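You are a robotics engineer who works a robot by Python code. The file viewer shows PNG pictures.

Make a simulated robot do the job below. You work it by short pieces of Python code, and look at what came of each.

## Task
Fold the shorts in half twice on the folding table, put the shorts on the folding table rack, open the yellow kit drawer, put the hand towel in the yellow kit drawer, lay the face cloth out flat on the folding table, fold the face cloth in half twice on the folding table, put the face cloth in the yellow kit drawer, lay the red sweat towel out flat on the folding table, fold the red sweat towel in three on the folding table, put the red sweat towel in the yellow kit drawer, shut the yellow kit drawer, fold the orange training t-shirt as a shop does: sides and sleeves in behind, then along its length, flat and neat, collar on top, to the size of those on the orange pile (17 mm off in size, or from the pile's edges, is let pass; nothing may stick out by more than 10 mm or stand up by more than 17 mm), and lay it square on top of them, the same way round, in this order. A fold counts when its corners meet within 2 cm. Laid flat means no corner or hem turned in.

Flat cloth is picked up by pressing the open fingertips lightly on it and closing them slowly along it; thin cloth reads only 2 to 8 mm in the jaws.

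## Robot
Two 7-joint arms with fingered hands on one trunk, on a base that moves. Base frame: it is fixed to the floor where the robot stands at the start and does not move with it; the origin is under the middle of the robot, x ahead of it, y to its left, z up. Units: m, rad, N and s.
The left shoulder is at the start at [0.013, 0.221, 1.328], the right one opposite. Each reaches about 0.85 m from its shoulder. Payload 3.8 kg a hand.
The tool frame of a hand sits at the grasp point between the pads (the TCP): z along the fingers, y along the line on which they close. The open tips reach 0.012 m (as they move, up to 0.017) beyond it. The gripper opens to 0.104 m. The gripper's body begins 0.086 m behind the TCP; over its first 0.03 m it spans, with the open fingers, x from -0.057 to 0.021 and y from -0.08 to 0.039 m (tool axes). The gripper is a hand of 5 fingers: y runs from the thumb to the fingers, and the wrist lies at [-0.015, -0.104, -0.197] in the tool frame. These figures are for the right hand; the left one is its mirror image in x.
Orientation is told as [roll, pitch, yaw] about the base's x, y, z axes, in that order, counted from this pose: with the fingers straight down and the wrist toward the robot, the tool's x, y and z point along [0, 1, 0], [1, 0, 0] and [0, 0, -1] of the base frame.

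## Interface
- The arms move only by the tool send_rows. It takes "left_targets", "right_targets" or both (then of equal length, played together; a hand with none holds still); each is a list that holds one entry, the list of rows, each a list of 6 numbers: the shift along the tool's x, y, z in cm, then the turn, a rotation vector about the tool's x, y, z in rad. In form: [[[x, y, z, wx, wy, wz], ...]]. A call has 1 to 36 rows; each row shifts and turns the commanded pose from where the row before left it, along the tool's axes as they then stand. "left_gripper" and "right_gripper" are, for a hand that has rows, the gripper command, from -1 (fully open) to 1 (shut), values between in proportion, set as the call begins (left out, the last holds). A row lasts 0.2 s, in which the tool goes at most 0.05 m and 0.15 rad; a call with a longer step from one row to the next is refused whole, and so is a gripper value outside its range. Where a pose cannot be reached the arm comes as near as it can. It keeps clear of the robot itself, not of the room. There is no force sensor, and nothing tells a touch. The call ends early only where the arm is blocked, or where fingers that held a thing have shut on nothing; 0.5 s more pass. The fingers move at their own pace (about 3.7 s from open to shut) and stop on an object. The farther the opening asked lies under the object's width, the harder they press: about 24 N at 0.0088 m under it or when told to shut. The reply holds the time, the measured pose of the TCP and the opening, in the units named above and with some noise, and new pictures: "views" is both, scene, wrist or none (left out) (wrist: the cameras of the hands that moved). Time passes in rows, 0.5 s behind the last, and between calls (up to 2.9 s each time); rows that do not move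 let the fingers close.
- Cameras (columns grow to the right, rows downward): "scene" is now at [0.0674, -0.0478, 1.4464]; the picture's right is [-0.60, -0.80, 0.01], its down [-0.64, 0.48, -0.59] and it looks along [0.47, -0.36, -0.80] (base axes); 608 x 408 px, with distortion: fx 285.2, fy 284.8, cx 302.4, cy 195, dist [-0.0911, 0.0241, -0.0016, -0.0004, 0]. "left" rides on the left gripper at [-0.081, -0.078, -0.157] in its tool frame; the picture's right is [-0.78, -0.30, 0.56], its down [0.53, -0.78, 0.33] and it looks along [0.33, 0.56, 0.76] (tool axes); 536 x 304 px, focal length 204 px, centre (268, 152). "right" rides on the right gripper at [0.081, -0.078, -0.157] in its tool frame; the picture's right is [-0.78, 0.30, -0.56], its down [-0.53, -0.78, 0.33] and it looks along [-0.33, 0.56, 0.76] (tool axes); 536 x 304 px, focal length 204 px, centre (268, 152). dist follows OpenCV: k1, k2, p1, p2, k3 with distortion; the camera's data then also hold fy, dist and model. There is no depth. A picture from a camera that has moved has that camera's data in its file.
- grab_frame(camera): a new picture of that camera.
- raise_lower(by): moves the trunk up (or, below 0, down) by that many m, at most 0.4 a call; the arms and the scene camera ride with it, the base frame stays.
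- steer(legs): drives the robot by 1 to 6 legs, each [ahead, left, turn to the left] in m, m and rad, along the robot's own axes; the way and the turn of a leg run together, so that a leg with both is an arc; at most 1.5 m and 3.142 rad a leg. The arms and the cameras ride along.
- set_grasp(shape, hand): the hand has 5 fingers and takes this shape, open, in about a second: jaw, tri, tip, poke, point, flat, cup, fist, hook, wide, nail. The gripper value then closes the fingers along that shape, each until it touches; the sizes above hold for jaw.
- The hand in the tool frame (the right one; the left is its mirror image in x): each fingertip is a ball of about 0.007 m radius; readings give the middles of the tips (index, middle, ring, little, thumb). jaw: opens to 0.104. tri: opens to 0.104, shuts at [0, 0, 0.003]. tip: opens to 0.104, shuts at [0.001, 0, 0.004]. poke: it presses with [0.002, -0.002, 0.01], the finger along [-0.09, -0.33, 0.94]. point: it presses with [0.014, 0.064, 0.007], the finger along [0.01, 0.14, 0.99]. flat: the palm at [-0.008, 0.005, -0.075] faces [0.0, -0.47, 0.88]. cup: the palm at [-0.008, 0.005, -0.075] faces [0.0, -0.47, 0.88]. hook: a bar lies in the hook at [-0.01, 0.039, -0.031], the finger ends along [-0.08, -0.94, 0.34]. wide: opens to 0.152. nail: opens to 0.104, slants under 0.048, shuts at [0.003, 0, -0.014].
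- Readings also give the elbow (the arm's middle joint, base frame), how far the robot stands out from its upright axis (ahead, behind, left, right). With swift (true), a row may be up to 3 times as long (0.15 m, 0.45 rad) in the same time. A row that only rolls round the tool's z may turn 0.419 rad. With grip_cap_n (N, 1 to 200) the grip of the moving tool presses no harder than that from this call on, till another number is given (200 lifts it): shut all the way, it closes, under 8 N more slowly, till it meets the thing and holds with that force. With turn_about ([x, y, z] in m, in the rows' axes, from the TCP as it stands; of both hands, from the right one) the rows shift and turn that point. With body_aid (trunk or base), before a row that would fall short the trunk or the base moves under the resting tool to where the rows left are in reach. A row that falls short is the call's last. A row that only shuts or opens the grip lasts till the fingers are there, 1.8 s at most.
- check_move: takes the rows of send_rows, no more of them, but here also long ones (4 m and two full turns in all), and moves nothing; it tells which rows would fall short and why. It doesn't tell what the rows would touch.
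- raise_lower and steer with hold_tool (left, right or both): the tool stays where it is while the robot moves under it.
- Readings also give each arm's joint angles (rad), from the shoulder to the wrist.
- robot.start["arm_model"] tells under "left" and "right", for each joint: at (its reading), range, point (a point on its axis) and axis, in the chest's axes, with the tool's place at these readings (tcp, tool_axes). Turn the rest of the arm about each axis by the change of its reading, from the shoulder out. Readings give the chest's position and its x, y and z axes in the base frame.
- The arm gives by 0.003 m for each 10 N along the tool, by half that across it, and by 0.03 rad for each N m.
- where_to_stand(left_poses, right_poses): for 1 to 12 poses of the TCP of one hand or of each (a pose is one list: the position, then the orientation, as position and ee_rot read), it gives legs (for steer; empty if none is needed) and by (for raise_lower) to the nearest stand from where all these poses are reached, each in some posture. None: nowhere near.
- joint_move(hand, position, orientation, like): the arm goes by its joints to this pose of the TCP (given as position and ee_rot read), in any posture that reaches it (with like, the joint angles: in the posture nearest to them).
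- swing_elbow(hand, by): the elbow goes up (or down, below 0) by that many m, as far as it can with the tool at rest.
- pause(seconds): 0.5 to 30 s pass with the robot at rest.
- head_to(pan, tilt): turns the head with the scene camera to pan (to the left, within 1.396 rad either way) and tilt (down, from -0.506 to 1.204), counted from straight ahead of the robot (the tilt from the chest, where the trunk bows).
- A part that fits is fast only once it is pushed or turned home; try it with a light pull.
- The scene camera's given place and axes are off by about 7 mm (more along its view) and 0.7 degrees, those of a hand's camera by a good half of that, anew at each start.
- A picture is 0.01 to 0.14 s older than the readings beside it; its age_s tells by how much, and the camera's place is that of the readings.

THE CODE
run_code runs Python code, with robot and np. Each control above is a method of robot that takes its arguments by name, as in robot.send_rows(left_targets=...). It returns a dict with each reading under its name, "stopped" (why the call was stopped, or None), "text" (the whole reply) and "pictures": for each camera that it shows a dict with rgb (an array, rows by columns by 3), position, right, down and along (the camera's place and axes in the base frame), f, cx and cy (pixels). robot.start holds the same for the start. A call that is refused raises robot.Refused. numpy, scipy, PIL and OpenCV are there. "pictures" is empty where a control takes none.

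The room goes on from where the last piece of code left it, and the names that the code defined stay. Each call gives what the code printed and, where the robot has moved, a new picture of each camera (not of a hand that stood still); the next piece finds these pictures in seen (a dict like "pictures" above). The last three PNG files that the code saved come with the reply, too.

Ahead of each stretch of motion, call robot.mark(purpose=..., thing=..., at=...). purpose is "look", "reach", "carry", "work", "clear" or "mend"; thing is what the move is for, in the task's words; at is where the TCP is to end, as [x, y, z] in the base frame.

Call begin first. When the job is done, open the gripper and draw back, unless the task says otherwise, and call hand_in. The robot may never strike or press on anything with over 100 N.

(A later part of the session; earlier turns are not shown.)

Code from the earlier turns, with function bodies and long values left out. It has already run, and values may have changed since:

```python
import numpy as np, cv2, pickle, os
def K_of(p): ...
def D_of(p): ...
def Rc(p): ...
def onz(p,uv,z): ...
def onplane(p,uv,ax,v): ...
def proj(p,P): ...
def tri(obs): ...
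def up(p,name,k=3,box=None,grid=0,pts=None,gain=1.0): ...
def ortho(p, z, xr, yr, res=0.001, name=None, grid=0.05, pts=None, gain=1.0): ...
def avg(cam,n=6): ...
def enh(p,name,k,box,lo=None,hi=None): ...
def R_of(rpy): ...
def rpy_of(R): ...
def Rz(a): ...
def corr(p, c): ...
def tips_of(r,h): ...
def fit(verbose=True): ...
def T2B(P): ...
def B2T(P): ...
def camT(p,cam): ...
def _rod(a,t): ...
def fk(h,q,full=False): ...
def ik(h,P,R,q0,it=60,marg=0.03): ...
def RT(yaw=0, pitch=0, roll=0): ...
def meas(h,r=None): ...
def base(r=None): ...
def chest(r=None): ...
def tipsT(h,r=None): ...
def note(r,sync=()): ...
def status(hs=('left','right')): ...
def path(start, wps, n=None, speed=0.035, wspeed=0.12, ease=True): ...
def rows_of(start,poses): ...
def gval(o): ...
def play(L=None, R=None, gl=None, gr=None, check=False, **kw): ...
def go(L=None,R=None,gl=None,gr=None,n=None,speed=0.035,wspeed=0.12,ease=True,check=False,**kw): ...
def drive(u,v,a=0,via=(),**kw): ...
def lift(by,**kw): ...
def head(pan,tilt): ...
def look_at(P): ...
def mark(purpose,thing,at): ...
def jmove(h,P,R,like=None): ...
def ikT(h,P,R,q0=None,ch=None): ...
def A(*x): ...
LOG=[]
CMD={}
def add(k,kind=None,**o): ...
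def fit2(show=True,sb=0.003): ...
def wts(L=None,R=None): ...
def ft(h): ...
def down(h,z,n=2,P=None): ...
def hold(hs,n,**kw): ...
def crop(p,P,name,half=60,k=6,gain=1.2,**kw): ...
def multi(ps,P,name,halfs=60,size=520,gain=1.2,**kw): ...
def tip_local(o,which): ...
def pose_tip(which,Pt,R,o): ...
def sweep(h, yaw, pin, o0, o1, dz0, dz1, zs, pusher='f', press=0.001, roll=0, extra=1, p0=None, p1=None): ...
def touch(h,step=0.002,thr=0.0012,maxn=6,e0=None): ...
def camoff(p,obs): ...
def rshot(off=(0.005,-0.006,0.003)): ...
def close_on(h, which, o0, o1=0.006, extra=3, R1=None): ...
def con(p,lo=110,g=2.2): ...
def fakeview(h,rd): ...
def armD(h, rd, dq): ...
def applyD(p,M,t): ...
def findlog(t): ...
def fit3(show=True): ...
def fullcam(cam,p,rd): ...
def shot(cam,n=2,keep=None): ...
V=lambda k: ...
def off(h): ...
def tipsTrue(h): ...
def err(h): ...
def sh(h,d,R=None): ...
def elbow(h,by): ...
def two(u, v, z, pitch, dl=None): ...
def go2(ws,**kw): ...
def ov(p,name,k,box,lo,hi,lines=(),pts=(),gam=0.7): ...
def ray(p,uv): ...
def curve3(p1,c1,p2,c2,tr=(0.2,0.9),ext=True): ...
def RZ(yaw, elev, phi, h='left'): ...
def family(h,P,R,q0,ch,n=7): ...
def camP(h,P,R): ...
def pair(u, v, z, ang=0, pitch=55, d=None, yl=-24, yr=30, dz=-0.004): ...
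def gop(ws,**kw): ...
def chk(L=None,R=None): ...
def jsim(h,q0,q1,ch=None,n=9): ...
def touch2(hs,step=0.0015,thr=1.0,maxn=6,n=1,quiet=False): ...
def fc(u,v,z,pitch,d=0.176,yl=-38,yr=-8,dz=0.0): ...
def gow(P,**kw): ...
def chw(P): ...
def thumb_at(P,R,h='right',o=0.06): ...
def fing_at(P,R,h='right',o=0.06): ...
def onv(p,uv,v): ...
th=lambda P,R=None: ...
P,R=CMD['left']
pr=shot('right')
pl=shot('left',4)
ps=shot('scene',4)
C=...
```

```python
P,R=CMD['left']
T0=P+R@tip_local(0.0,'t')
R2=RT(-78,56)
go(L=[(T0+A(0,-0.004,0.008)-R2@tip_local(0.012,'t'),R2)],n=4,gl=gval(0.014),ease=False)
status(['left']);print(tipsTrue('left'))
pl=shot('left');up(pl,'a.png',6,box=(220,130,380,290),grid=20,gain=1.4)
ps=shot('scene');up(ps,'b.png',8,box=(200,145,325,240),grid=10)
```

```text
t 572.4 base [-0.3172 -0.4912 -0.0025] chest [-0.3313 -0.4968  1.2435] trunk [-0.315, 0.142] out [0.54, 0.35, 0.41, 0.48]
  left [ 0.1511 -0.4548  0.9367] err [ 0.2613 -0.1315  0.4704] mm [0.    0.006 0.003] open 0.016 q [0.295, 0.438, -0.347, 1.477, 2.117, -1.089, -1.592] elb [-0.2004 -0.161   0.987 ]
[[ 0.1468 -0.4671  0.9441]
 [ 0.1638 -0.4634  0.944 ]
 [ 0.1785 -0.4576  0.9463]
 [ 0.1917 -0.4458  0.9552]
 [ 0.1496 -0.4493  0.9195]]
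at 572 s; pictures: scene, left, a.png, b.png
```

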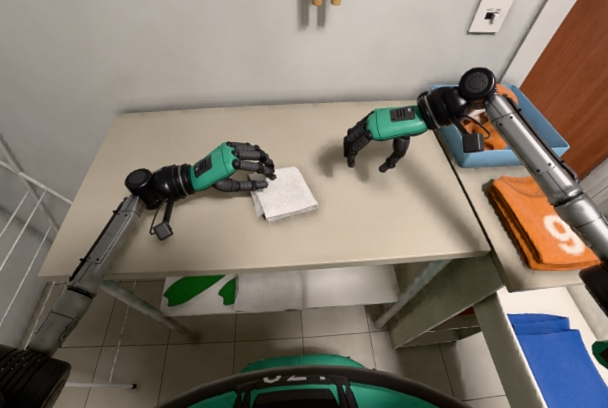

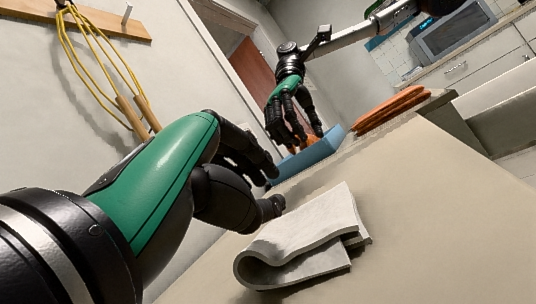

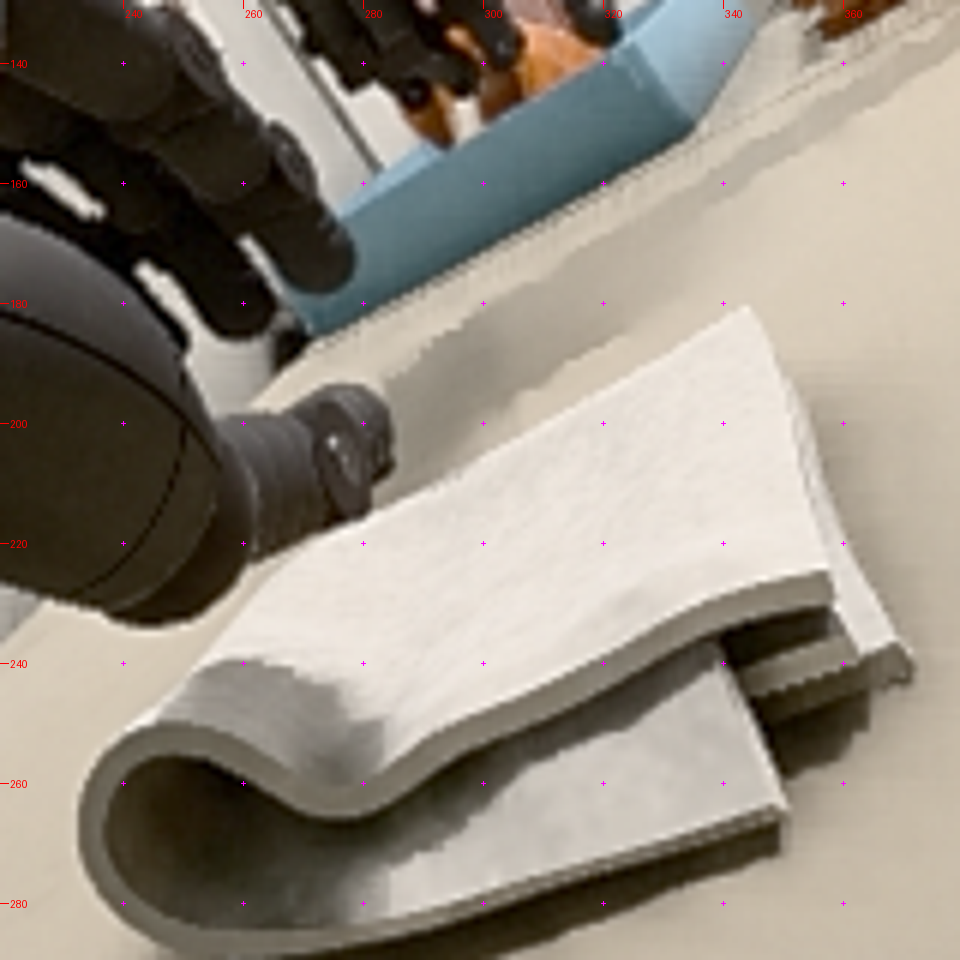

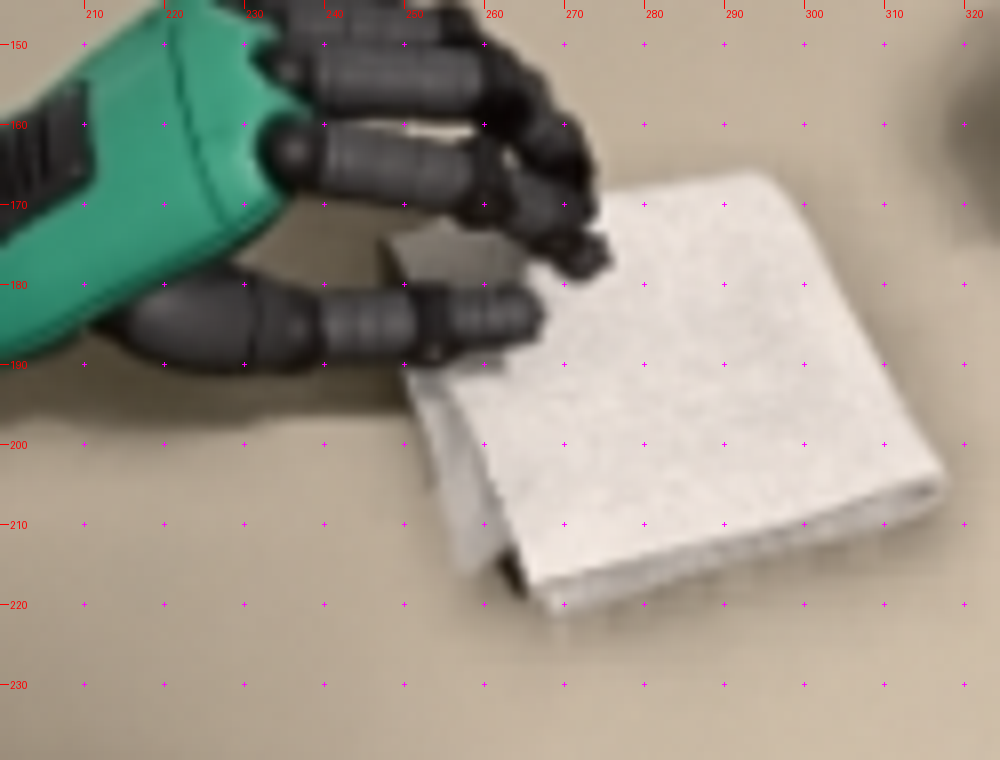

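```python
pl=shot('left',4);ps=shot('scene',4);pr=shot('right',4)
up(pl,'a.png',12,box=(315,205,385,285),grid=10,gain=1.3)
up(ps,'b.png',18,box=(240,180,295,228),grid=5,gain=1.0)
up(pr,'c.png',14,box=(195,62,265,112),grid=5)
C={'c3':tri([(pl,(350,265)),(ps,(257.5,216.3))]),'c4':tri([(pl,(358,225)),(ps,(265.5,217.7))]),'c1':tri([(pl,(371.5,239)),(ps,(268.7,221)),(pr,(205.5,82.5))])}
for k,v in C.items(): print(k,v)
```

```text
c3 (array([ 0.1117, -0.43  ,  0.8613]), [array([-1.2, -0.3]), array([0. , 0.4])])
c4 (array([ 0.0971, -0.4485,  0.8776]), [array([-0.9, -0.2]), array([0. , 0.3])])
c1 (array([ 0.0964, -0.4522,  0.8638]), [array([-3.2, -2. ]), array([-0.7,  0.7]), array([-0.6,  0.7])])
at 572 s; pictures: a.png, b.png, c.png
```

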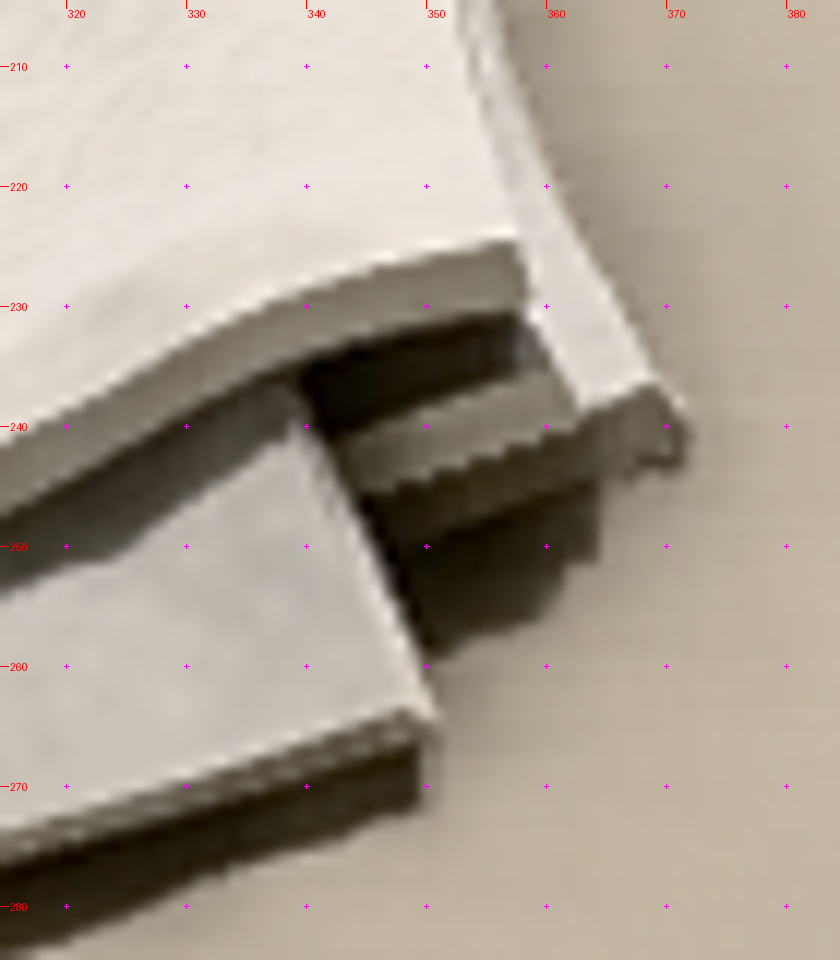

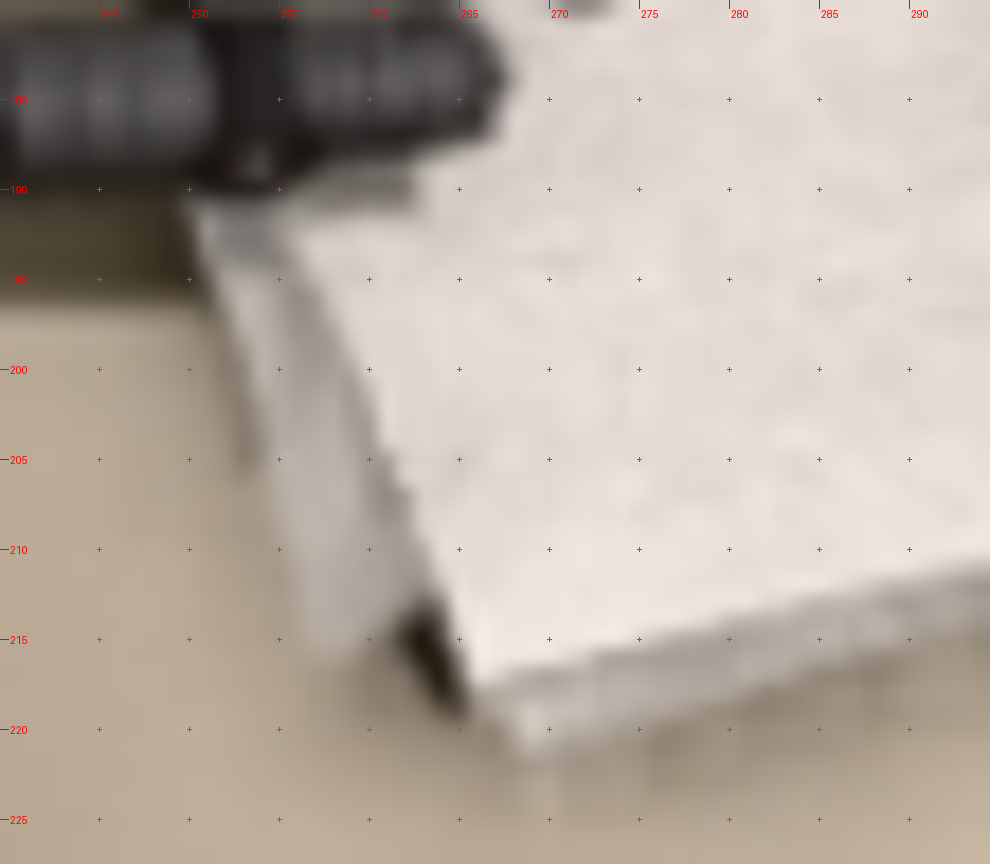

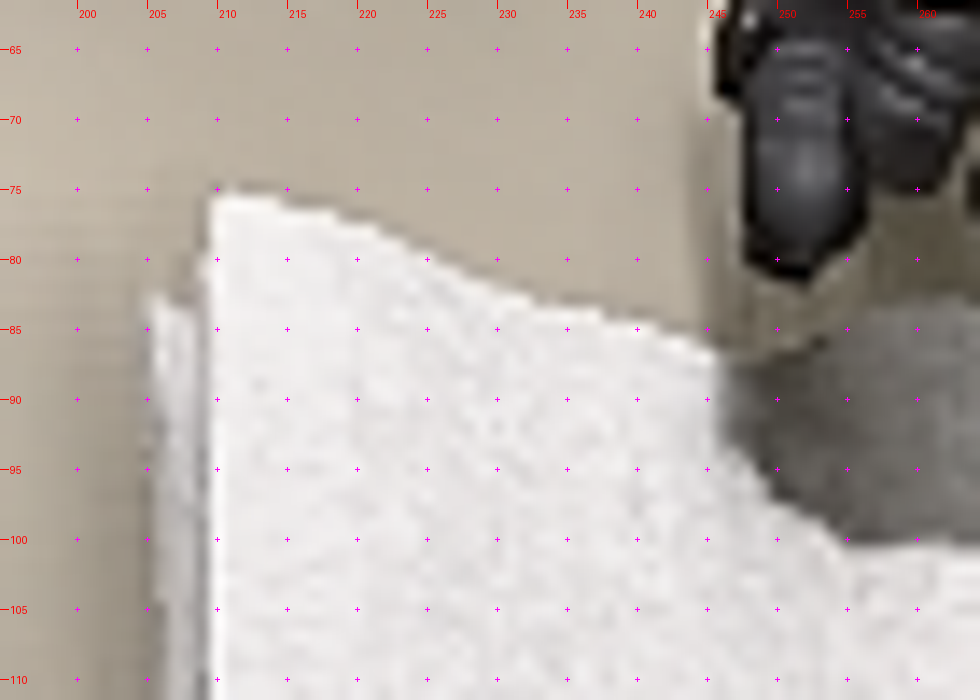

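```python
last=-10
for r in LOG:
    try:
        t=r['clock']
        if 270<t<420 and t-last>2.5:
            P,R=meas('right',r);Pl,Rl=meas('left',r)
            def yp(R): 
                y=R[:,1];z=R[:,2];x=R[:,0]
                yaw=np.degrees(np.arctan2(-x[0],x[1])); pit=np.degrees(np.arctan2(y[2],-z[2])); return round(yaw),round(pit)
            print(round(t),np.round(base(r),2),round(chest(r)[0][2],2),'R',np.round(P,3),yp(R),r['right_opening'],'elb',np.round(B2T(r['right_elbow']),2),'L',np.round(Pl,3),yp(Rl)); last=t
    except Exception as e: pass
```

```text
270 [-0.51 -0.39  0.  ] 0.9 R [ 0.099 -0.486  0.436] (30, 50) 0.0342 elb [-0.29 -0.79  0.66] L [ 0.097 -0.347  0.435] (-24, 50)
276 [-0.51 -0.39  0.  ] 0.9 R [-0.    -0.506  0.476] (30, 50) 0.0342 elb [-0.36 -0.84  0.7 ] L [ 0.185 -0.328  0.455] (-55, 0)
279 [-0.51 -0.39  0.  ] 0.9 R [-0.001 -0.506  0.476] (30, 50) 0.0342 elb [-0.36 -0.84  0.7 ] L [ 0.185 -0.332  0.424] (-57, 3)
282 [-0.51 -0.39  0.  ] 0.9 R [-0.001 -0.506  0.476] (30, 50) 0.0342 elb [-0.36 -0.84  0.7 ] L [ 0.179 -0.322  0.422] (-57, 3)
286 [-0.51 -0.39  0.  ] 0.9 R [-0.001 -0.506  0.476] (30, 50) 0.0342 elb [-0.36 -0.84  0.71] L [ 0.171 -0.319  0.423] (-25, 1)
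290 [-0.51 -0.39  0.  ] 0.9 R [-0.001 -0.506  0.476] (30, 50) 0.0342 elb [-0.36 -0.84  0.71] L [ 0.163 -0.316  0.422] (-25, 1)
294 [-0.51 -0.39  0.  ] 0.9 R [ 0.04  -0.519  0.56 ] (15, 50) 0.0342 elb [-0.36 -0.84  0.7 ] L [ 0.05  -0.261  0.581] (-12, 42)
298 [-0.82 -0.73 -0.  ] 0.9 R [-0.272 -0.865  0.56 ] (14, 50) 0.0342 elb [-0.68 -1.18  0.7 ] L [-0.258 -0.606  0.58 ] (-13, 42)
303 [-0.82 -0.73 -0.  ] 1.21 R [-0.272 -0.865  0.829] (14, 50) 0.0342 elb [-0.74 -1.11  0.97] L [-0.258 -0.607  0.849] (-13, 42)
306 [-0.73 -0.69  0.  ] 1.16 R [-0.183 -0.838  0.78 ] (14, 50) 0.0342 elb [-0.66 -1.08  0.91] L [-0.17  -0.578  0.801] (-13, 42)
309 [-0.73 -0.69  0.  ] 1.16 R [-0.169 -1.052  0.786] (0, 76) 0.038 elb [-0.64 -1.11  0.93] L [-0.169 -0.578  0.8  ] (-13, 42)
314 [-0.73 -0.69  0.  ] 1.16 R [-0.105 -1.044  0.765] (0, 76) 0.0 elb [-0.58 -1.06  0.92] L [-0.169 -0.579  0.799] (-13, 42)
317 [-0.73 -0.69  0.  ] 1.16 R [-0.356 -1.044  0.766] (0, 76) 0.0 elb [-0.74 -1.15  0.98] L [-0.169 -0.578  0.799] (-13, 42)
320 [-0.73 -0.69  0.  ] 1.16 R [-0.455 -1.045  0.767] (0, 76) 0.0 elb [-0.77 -1.16  1.01] L [-0.169 -0.578  0.8  ] (-13, 42)
324 [-0.73 -0.69  0.  ] 1.16 R [-0.476 -1.044  0.765] (0, 76) 0.0436 elb [-0.78 -1.16  1.01] L [-0.169 -0.578  0.8  ] (-13, 42)
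327 [-0.73 -0.69  0.  ] 1.29 R [-0.516 -1.043  0.899] (0, 76) 0.0436 elb [-0.87 -1.12  1.14] L [-0.17  -0.578  0.928] (-13, 42)
331 [-0.73 -0.69  0.  ] 1.29 R [-0.131 -0.689  0.939] (3, 15) 0.0436 elb [-0.56 -0.88  1.04] L [-0.3   -0.38   0.951] (-10, 30)
335 [-0.5  -0.63 -0.  ] 1.29 R [ 0.101 -0.627  0.939] (3, 15) 0.0436 elb [-0.33 -0.82  1.04] L [-0.069 -0.317  0.951] (-10, 30)
339 [-0.5  -0.63 -0.  ] 1.29 R [ 0.1   -0.606  0.96 ] (0, 12) 0.0436 elb [-0.26 -0.86  1.1 ] L [-0.069 -0.317  0.951] (-10, 30)
342 [-0.42 -0.63 -0.01] 1.29 R [ 0.189 -0.604  0.885] (0, 3) 0.0436 elb [-0.18 -0.83  1.1 ] L [ 0.015 -0.312  0.951] (-10, 30)
346 [-0.42 -0.63 -0.01] 1.29 R [ 0.14  -0.604  0.88 ] (0, 3) 0.0452 elb [-0.2  -0.86  1.08] L [ 0.015 -0.312  0.951] (-10, 30)
350 [-0.42 -0.63 -0.01] 1.29 R [-0.005 -0.604  0.88 ] (0, -1) 0.0408 elb [-0.26 -0.91  1.04] L [ 0.014 -0.312  0.951] (-10, 30)
353 [-0.52 -0.63 -0.  ] 1.29 R [-0.107 -0.601  0.9  ] (1, 8) 0.0838 elb [-0.37 -0.92  1.04] L [-0.089 -0.309  0.95 ] (-9, 30)
357 [-0.52 -0.63 -0.  ] 1.21 R [-0.07  -0.606  0.862] (0, 62) 0.084 elb [-0.38 -0.93  0.94] L [-0.089 -0.309  0.872] (-9, 30)
362 [-0.52 -0.63 -0.  ] 1.21 R [-0.028 -0.606  0.906] (0, 92) 0.104 elb [-0.34 -0.88  0.96] L [-0.089 -0.309  0.871] (-9, 30)
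367 [-0.52 -0.63 -0.  ] 1.21 R [-0.02  -0.606  0.866] (0, 78) 0.0044 elb [-0.35 -0.89  0.95] L [-0.089 -0.309  0.871] (-9, 30)
371 [-0.52 -0.63 -0.  ] 1.36 R [-0.023 -0.606  1.058] (0, 62) 0.0038 elb [-0.44 -0.89  1.08] L [-0.088 -0.309  1.02 ] (-9, 31)
377 [-0.52 -0.63 -0.  ] 1.36 R [-0.37  -1.052  0.977] (0, 26) 0.0036 elb [-0.45 -1.13  1.42] L [-0.089 -0.31   1.021] (-9, 30)
384 [-0.52 -0.63 -0.  ] 1.36 R [-0.215 -1.043  0.766] (-2, 13) 0.0036 elb [-0.52 -1.11  1.22] L [-0.089 -0.31   1.021] (-9, 30)
388 [-0.52 -0.63 -0.  ] 1.36 R [-0.179 -1.045  0.729] (0, -14) 0.0394 elb [-0.38 -1.08  1.24] L [-0.089 -0.31   1.021] (-9, 30)
391 [-0.52 -0.63 -0.  ] 1.36 R [-0.26  -1.06   0.921] (0, 12) 0.0394 elb [-0.43 -1.13  1.42] L [-0.089 -0.31   1.021] (-9, 30)
394 [-0.8  -0.41  0.01] 1.36 R [-0.539 -0.843  0.921] (1, 12) 0.0394 elb [-0.71 -0.91  1.42] L [-0.373 -0.091  1.021] (-9, 30)
399 [-0.8  -0.41  0.01] 1.36 R [-0.28  -0.73   0.931] (-10, 12) 0.0394 elb [-0.75 -0.72  1.08] L [-0.374 -0.09   1.021] (-9, 30)
402 [-0.8  -0.41  0.01] 1.36 R [-0.28  -0.73   0.931] (-10, 12) 0.0394 elb [-0.75 -0.72  1.08] L [-0.28 -0.44  0.93] (-35, 12)
407 [-0.8  -0.41  0.01] 0.93 R [-0.279 -0.73   0.532] (-10, 12) 0.0394 elb [-0.75 -0.73  0.64] L [-0.28  -0.439  0.531] (-35, 12)
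411 [-0.8  -0.41  0.01] 0.93 R [-0.16  -0.757  0.457] (-10, 0) 0.0394 elb [-0.59 -0.74  0.64] L [-0.159 -0.58   0.459] (-40, 0)
414 [-0.49 -0.4   0.02] 0.93 R [ 0.158 -0.74   0.457] (-10, 0) 0.0394 elb [-0.28 -0.72  0.64] L [ 0.158 -0.563  0.459] (-40, 0)
417 [-0.44 -0.42  0.02] 0.93 R [ 0.16  -0.758  0.435] (-10, 0) 0.0394 elb [-0.27 -0.74  0.64] L [ 0.161 -0.58   0.435] (-40, 0)
420 [-0.44 -0.42  0.02] 0.93 R [ 0.16  -0.758  0.411] (-10, 0) 0.0394 elb [-0.27 -0.73  0.63] L [ 0.16  -0.58   0.413] (-40, 0)
at 572 s; pictures: none, as the robot has not moved
```

```python
Wl=[(A(0.153,-0.478,0.93),RT(-88,25)),(A(0.154,-0.494,0.905),RT(-95,3)),(A(0.154,-0.494,0.893),RT(-95,2))]
D=[(A(0.105,-0.545,0.885),RT(-85,2)),(A(0.066,-0.578,0.885),RT(-55,2)),(A(0.057,-0.585,0.885),RT(-20,2))]
Wr=[(A(0.13,-0.73,0.97),RT(55,25)),(A(0.09,-0.77,0.97),RT(35,35))]
if chk(L=Wl+D,R=Wr+[Wr[-1]]*4):
    mark('mend','face cloth',D[-1][0])
    go(L=Wl,R=Wr,gl=gval(0.04),gr=gval(0.03))
    touch2(['left'],step=0.002,thr=0.9,maxn=8)
    status(['left']);print(tipsTrue('left'))
    ps=shot('scene');up(ps,'b.png',6,box=(200,120,360,240),grid=10)
```

```text
every row is in reach
[('l', np.float64(0.891), np.float64(0.2))]
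[('l', np.float64(0.889), np.float64(0.9))]
[('l', np.float64(0.887), np.float64(1.0))]
[('l', np.float64(0.885), np.float64(1.3))]
t 577.2 base [-0.3172 -0.4912 -0.0025] chest [-0.3318 -0.4969  1.2442] trunk [-0.315, 0.142] out [0.55, 0.35, 0.4, 0.49]
  left [ 0.1544 -0.4941  0.8863] err [ 0.4173 -0.1182  1.3   ] mm [-0.005  0.005  0.005] open 0.0404 q [0.867, 0.415, -0.941, 1.415, 1.414, -1.265, -0.974] elb [-0.0787 -0.1789  1.065 ]
[[ 0.1456 -0.5192  0.8808]
 [ 0.1634 -0.5207  0.8815]
 [ 0.1783 -0.523   0.8854]
 [ 0.1938 -0.5256  0.8977]
 [ 0.1565 -0.4654  0.8798]]
at 577 s; pictures: scene, right, left, b.png
```

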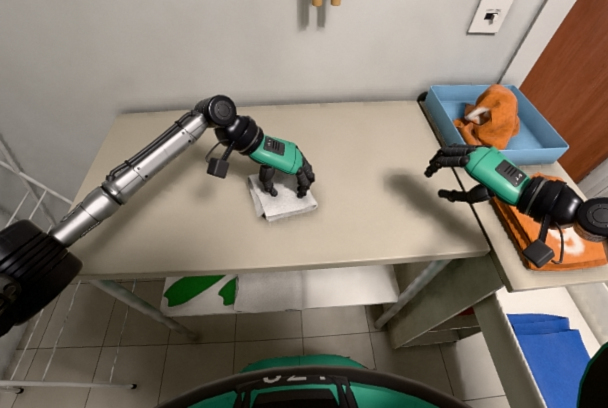

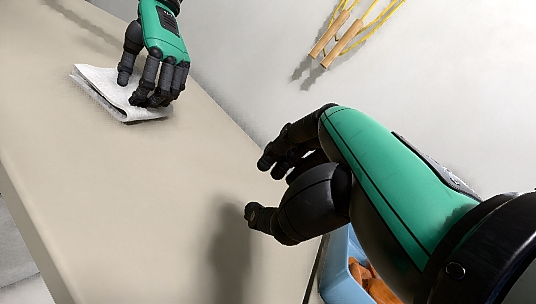

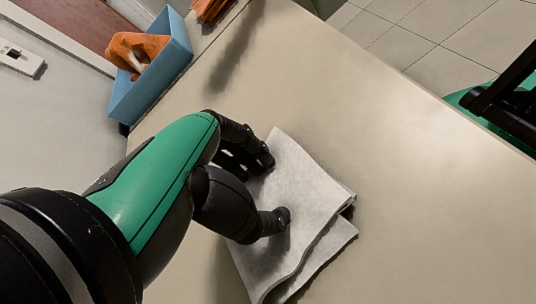

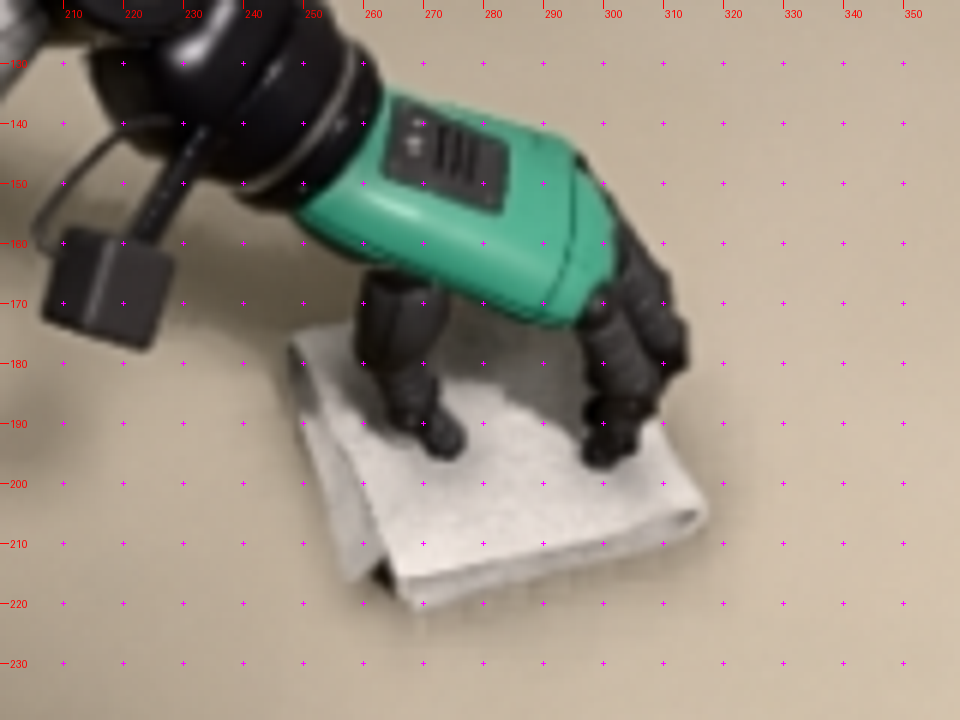

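```python
go(L=D,speed=0.02,wspeed=0.1)
status(['left'])
ps=shot('scene');pl=shot('left');pr=shot('right')
ortho(ps,0.868,(-0.06,0.16),(-0.70,-0.46),0.0003,'a.png',0.02);ortho(pl,0.868,(-0.06,0.16),(-0.70,-0.46),0.0003,'b.png',0.02);up(pr,'c.png',4,box=(0,60,240,260))
```

```text
t 581.2 base [-0.3172 -0.4912 -0.0025] chest [-0.3313 -0.4968  1.2428] trunk [-0.315, 0.142] out [0.46, 0.35, 0.33, 0.49]
  left [ 0.0574 -0.5856  0.8868] err [ 0.3914 -0.5815  1.8   ] mm [-0.007  0.007  0.002] open 0.0338 q [0.494, 0.215, -1.091, 1.972, 0.016, -1.492, 0.822] elb [-0.156  -0.2389  0.9831]
at 581 s; pictures: scene, left, a.png, b.png, c.png
```

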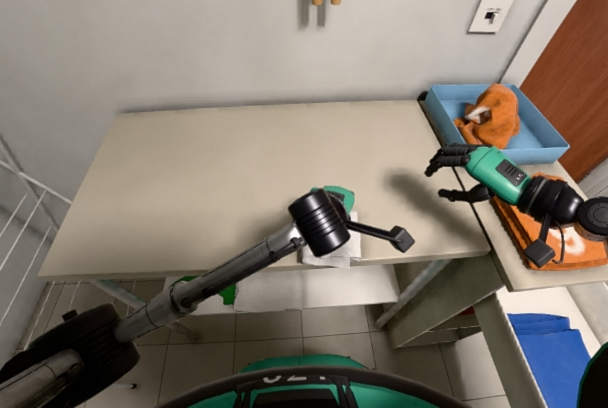

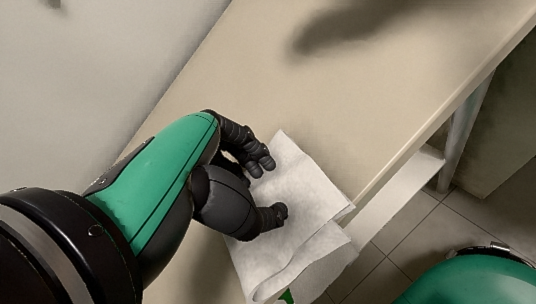

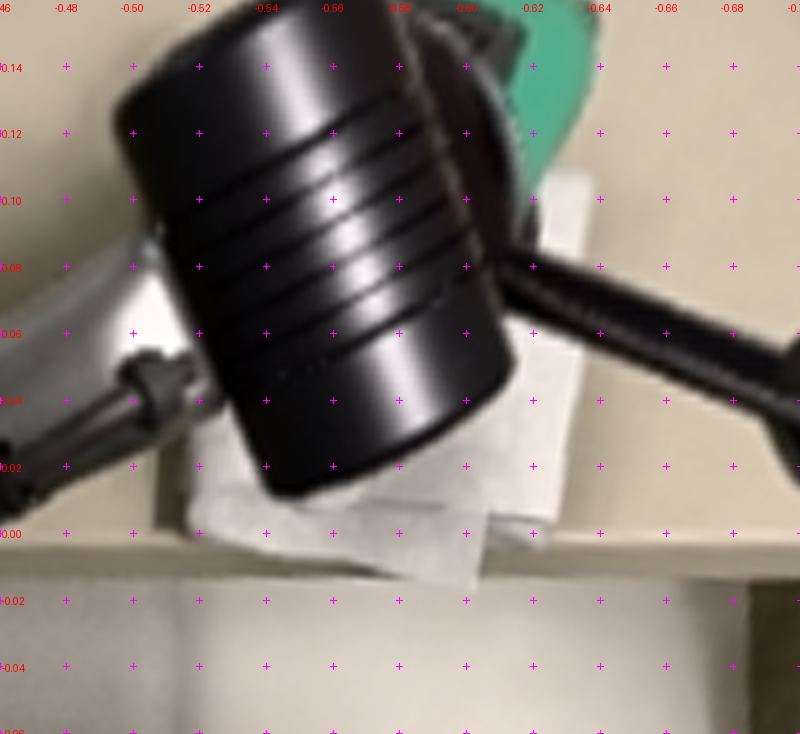

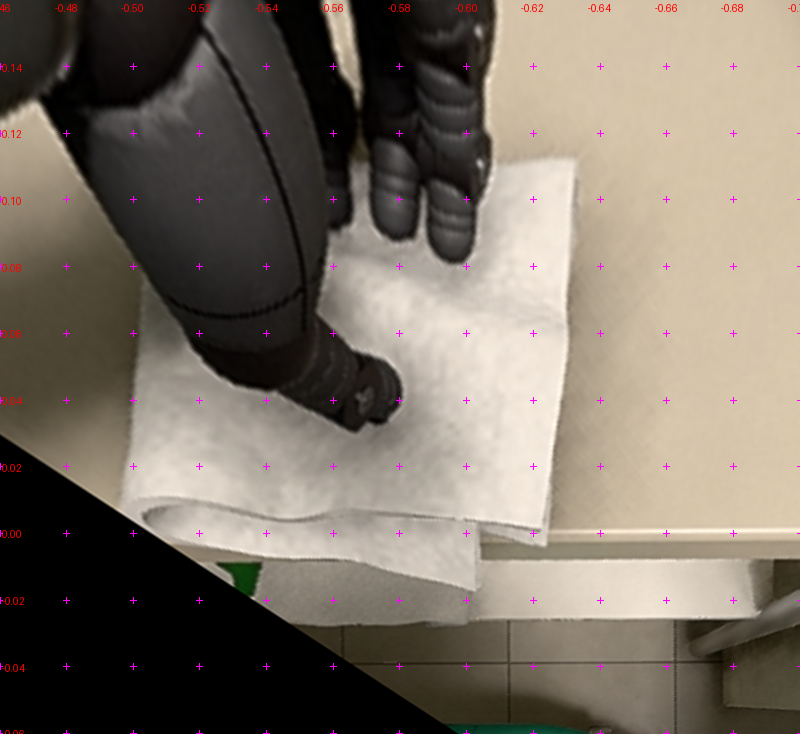

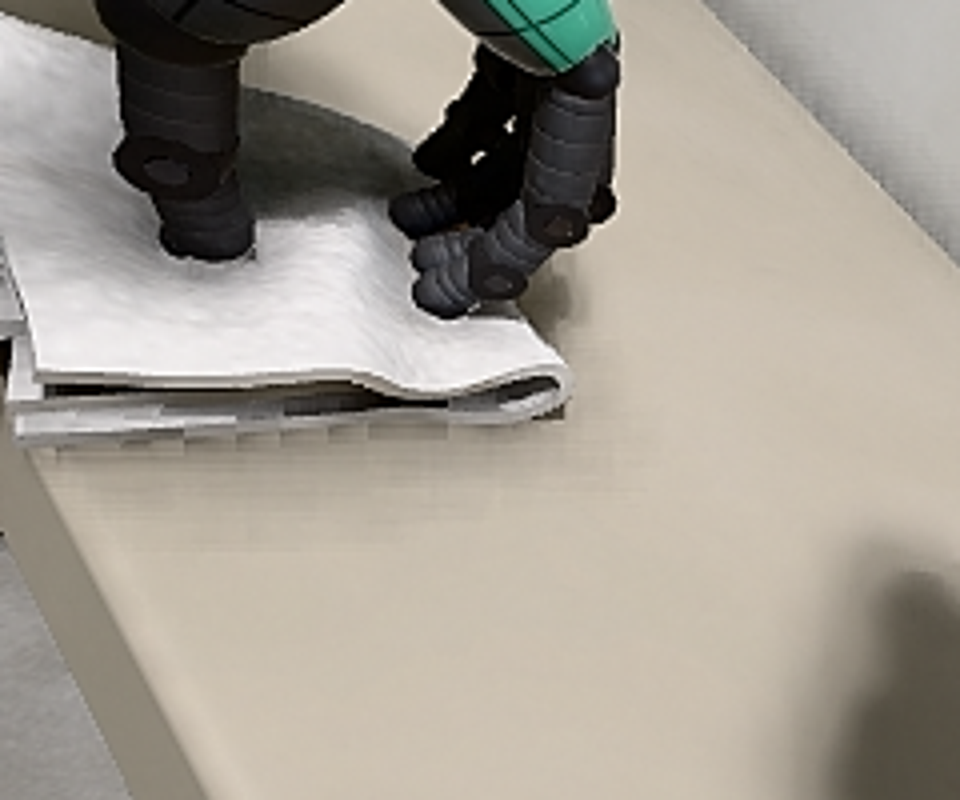

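```python
go(L=[(A(0.051,-0.585,0.885),RT(-17,2))],n=2)
mark('clear','face cloth',A(0.06,-0.43,0.94))
go(L=[(A(0.051,-0.583,0.91),RT(-19,3)),(A(0.055,-0.54,0.945),RT(-35,8)),(A(0.06,-0.44,0.94),RT(-60,20))])
mark('mend','face cloth',A(-0.02,-0.59,0.86))
drive(-0.50,-0.62,0,hold_tool='both')
status()
look_at(A(0.03,-0.58,0.86))
ps=shot('scene');pl=shot('left');pr=shot('right')
ortho(ps,0.868,(-0.06,0.16),(-0.70,-0.46),0.0003,'a.png',0.02);up(pl,'b.png',5,box=(270,30,490,210),grid=20);up(pr,'c.png',4,box=(0,60,240,260),grid=20)
```

```text
t 589.5 base [-0.5024 -0.6273  0.0055] chest [-0.5146 -0.6261  1.2427] trunk [-0.314, 0.142] out [0.64, 0.36, 0.51, 0.44]
  left [ 0.0594 -0.4408  0.9406] err [0. 0. 0.] mm [0. 0. 0.] open 0.041 q [0.75, 0.857, -0.74, 1.463, 1.791, -0.88, -0.946] elb [-0.3263 -0.1972  1.0969]
  right [ 0.0885 -0.7703  0.9706] err [0. 0. 0.] mm [0. 0. 0.] open 0.0304 q [0.346, 0.538, -0.279, 1.742, 1.049, -0.651, -0.44] elb [-0.3735 -0.9895  1.0052]
at 591 s; pictures: scene, left, a.png, b.png, c.png
```

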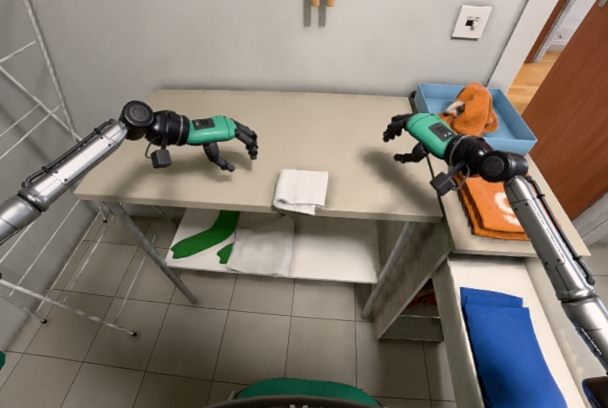

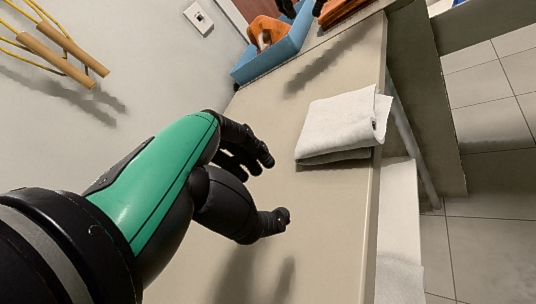

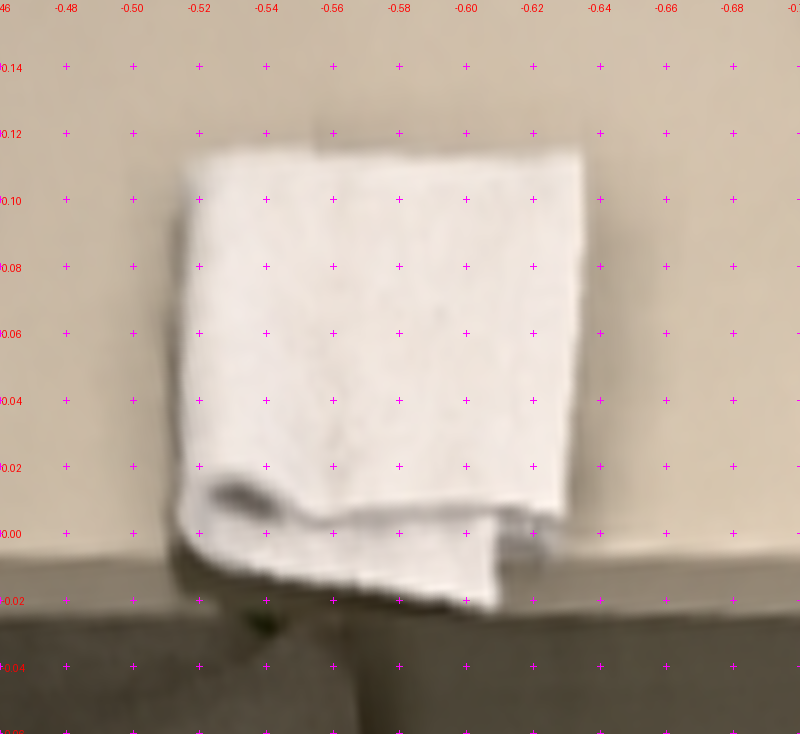

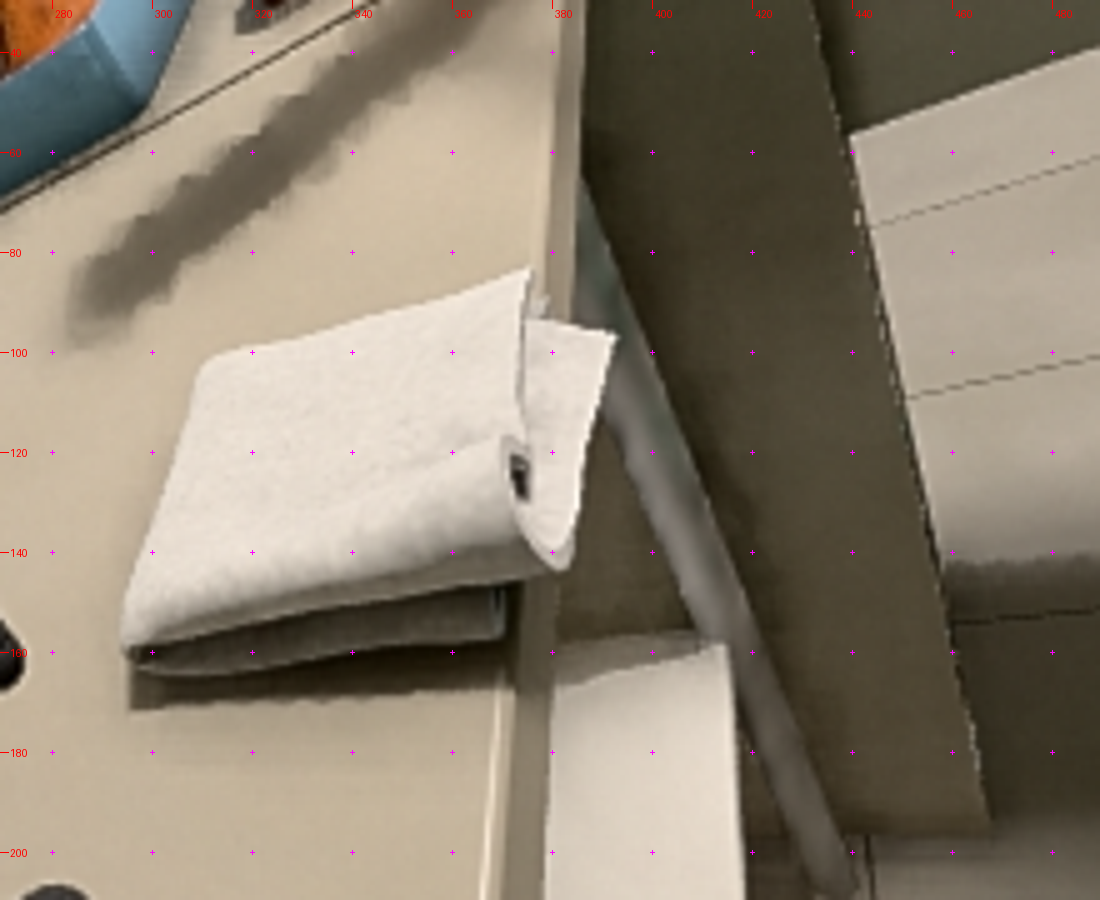

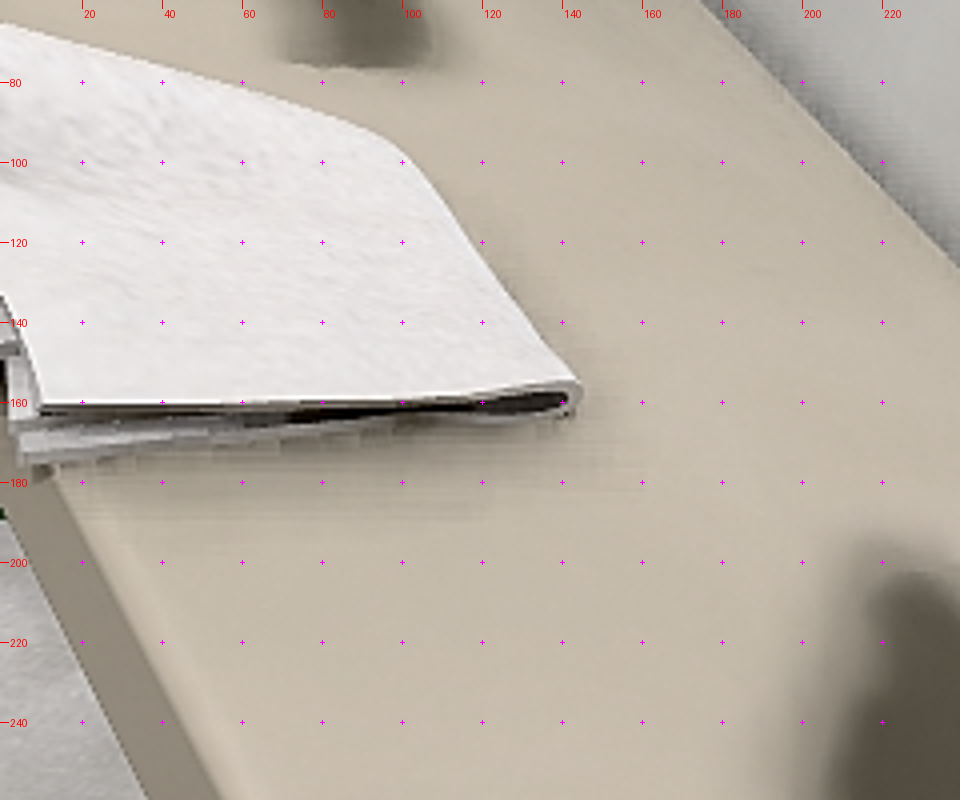

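```python
def so(u,v,z=0.868,p=None): return np.ravel(proj(p or ps,A(u,v,z)))
print('c3',tri([(pl,(392.5,96.5)),(ps,so(-0.022,-0.609))]))
print('c4',tri([(pl,(375.5,83)),(ps,so(0.005,-0.630)),(pr,(9.5,160))]))
print('c2',tri([(pl,(379,89)),(pr,(2,164))]))
print('c1',tri([(ps,so(-0.008,-0.627)),(pr,(4,169))]))
print('e3',tri([(pl,(389.5,110)),(ps,so(-0.020,-0.59))]))
print('table edge',onz(pl,(377.5,60),0.8595),onz(pl,(371,180),0.8595),onz(ps,so(-0.007,-0.66),0.8595))
RR=RT(10,58);oR=0.03
tr=lambda P,R=None,o=None: thumb_at(P,RR if R is None else R,'right',oR if o is None else o)
W=[tr((-0.02,-0.68,0.92),RT(22,48)),tr((-0.05,-0.605,0.865)),tr((-0.035,-0.596,0.842)),tr((-0.014,-0.596,0.843))]
PT=[tr((-0.012,-0.596,0.882)),(A(0.03,-0.6,0.96),RT(10,50)),(A(0.10,-0.6,0.98),RT(10,40))]
if chk(R=W+PT):
    mark('mend','face cloth',W[-1][0])
    go(R=W)
    status(['right']);print(tipsTrue('right'))
    ps=shot('scene');pl=shot('left');pr=shot('right')
    up(pl,'b.png',8,box=(330,50,450,160),grid=10);up(pr,'c.png',6,box=(190,130,350,270),grid=20)
```

```text
c3 (array([-0.0194, -0.6087,  0.8635]), [array([-0.5, -0.2]), array([-0.1,  0.3])])
c4 (array([-0.0037, -0.6289,  0.8779]), [array([ 0.4, -0.6]), array([-0.4,  0.3]), array([2.6, 0.2])])
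c2 (array([-0.0057, -0.624 ,  0.8693]), [array([ 0.4, -0. ]), array([ 1. , -0.2])])
c1 (array([-0.0058, -0.6269,  0.8659]), [array([-0.1, -0.2]), array([-0.8,  0.5])])
e3 (array([-0.0152, -0.5893,  0.8601]), [array([-0.7, -0.3]), array([-0.1,  0.4])])
table edge [ 0.004  -0.7127  0.8595] [-0.0005 -0.4895  0.8595] [-0.0005 -0.6607  0.8595]
every row is in reach
t 595.1 base [-0.5023 -0.6273  0.0055] chest [-0.5145 -0.626   1.2423] trunk [-0.314, 0.142] out [0.62, 0.36, 0.51, 0.35]
  right [-0.0056 -0.5951  0.8603] err [ 0.0623 -0.2299 -0.4654] mm [ 0.001 -0.005 -0.001] open 0.0304 q [0.209, 0.278, -0.998, 1.545, -1.581, -0.817, 1.897] elb [-0.4142 -0.9026  0.9588]
[[ 0.0096 -0.5861  0.8793]
 [ 0.0115 -0.6013  0.8796]
 [ 0.0123 -0.6182  0.8829]
 [ 0.0057 -0.6352  0.8911]
 [-0.013  -0.596   0.8422]]
at 595 s; pictures: scene, right, b.png, c.png
```

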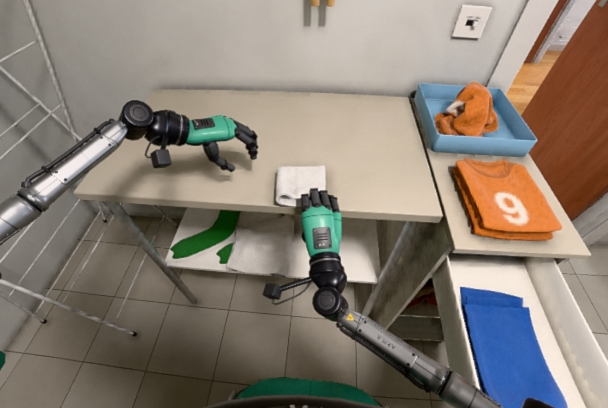

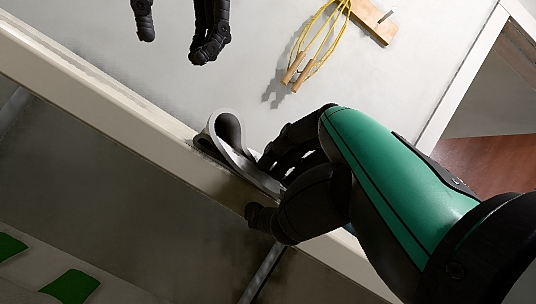

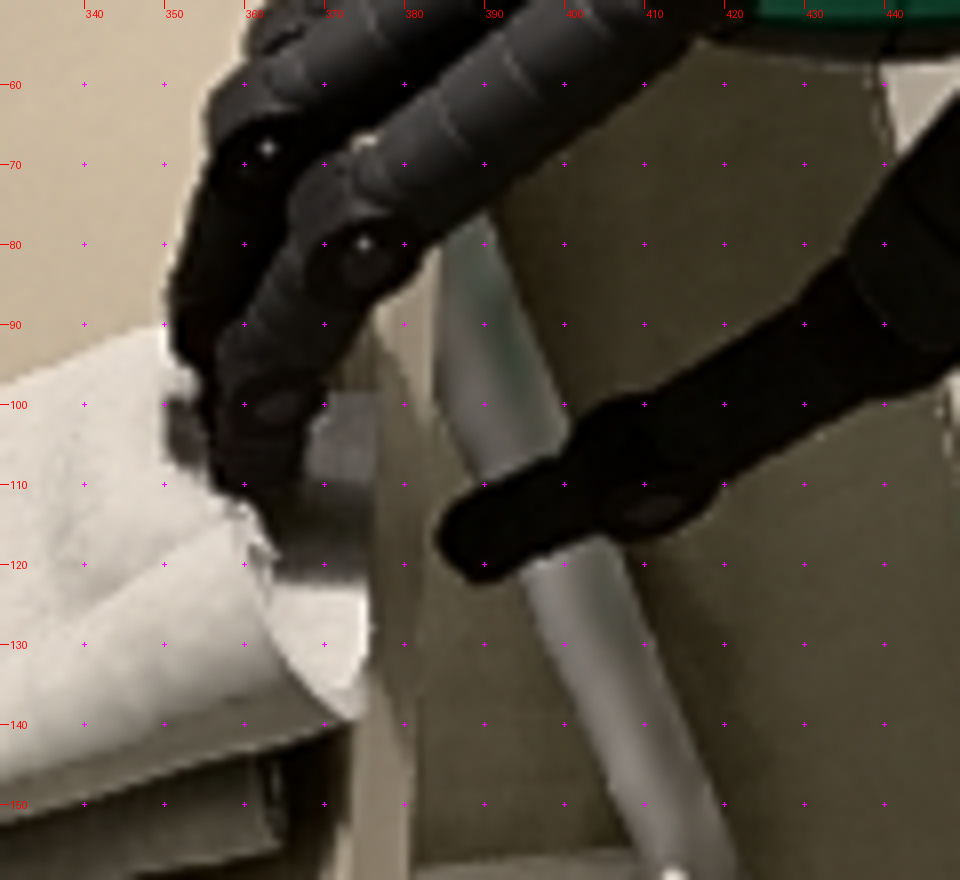

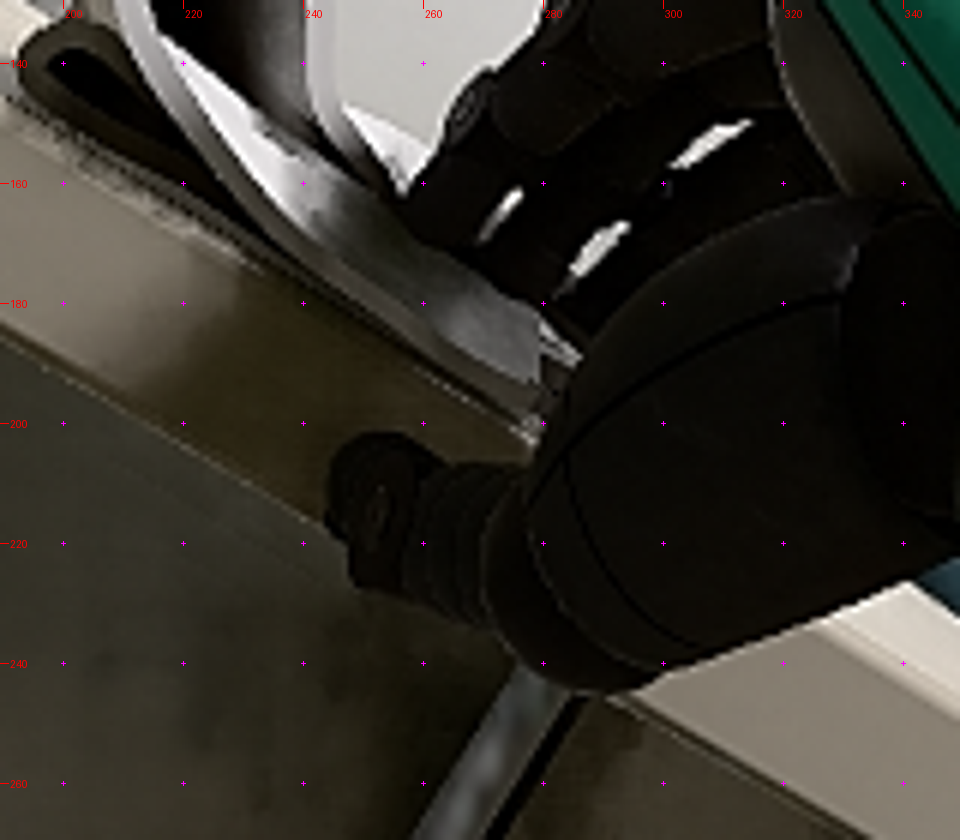

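```python
mark('clear','face cloth',A(-0.09,-0.69,0.88))
go(R=[(A(-0.04,-0.60,0.868),RR),(A(-0.075,-0.70,0.885),RT(20,58))],gr=gval(0.06))
ps=shot('scene',4);pl=shot('left',4);pr=shot('right',4)
ortho(ps,0.868,(-0.04,0.16),(-0.68,-0.48),0.00025,'a.png',0.02);up(pl,'b.png',10,box=(320,65,410,155),grid=10);up(pr,'c.png',7,box=(130,80,280,190),grid=10)
```

```text
at 597 s; pictures: scene, right, a.png, b.png, c.png
```

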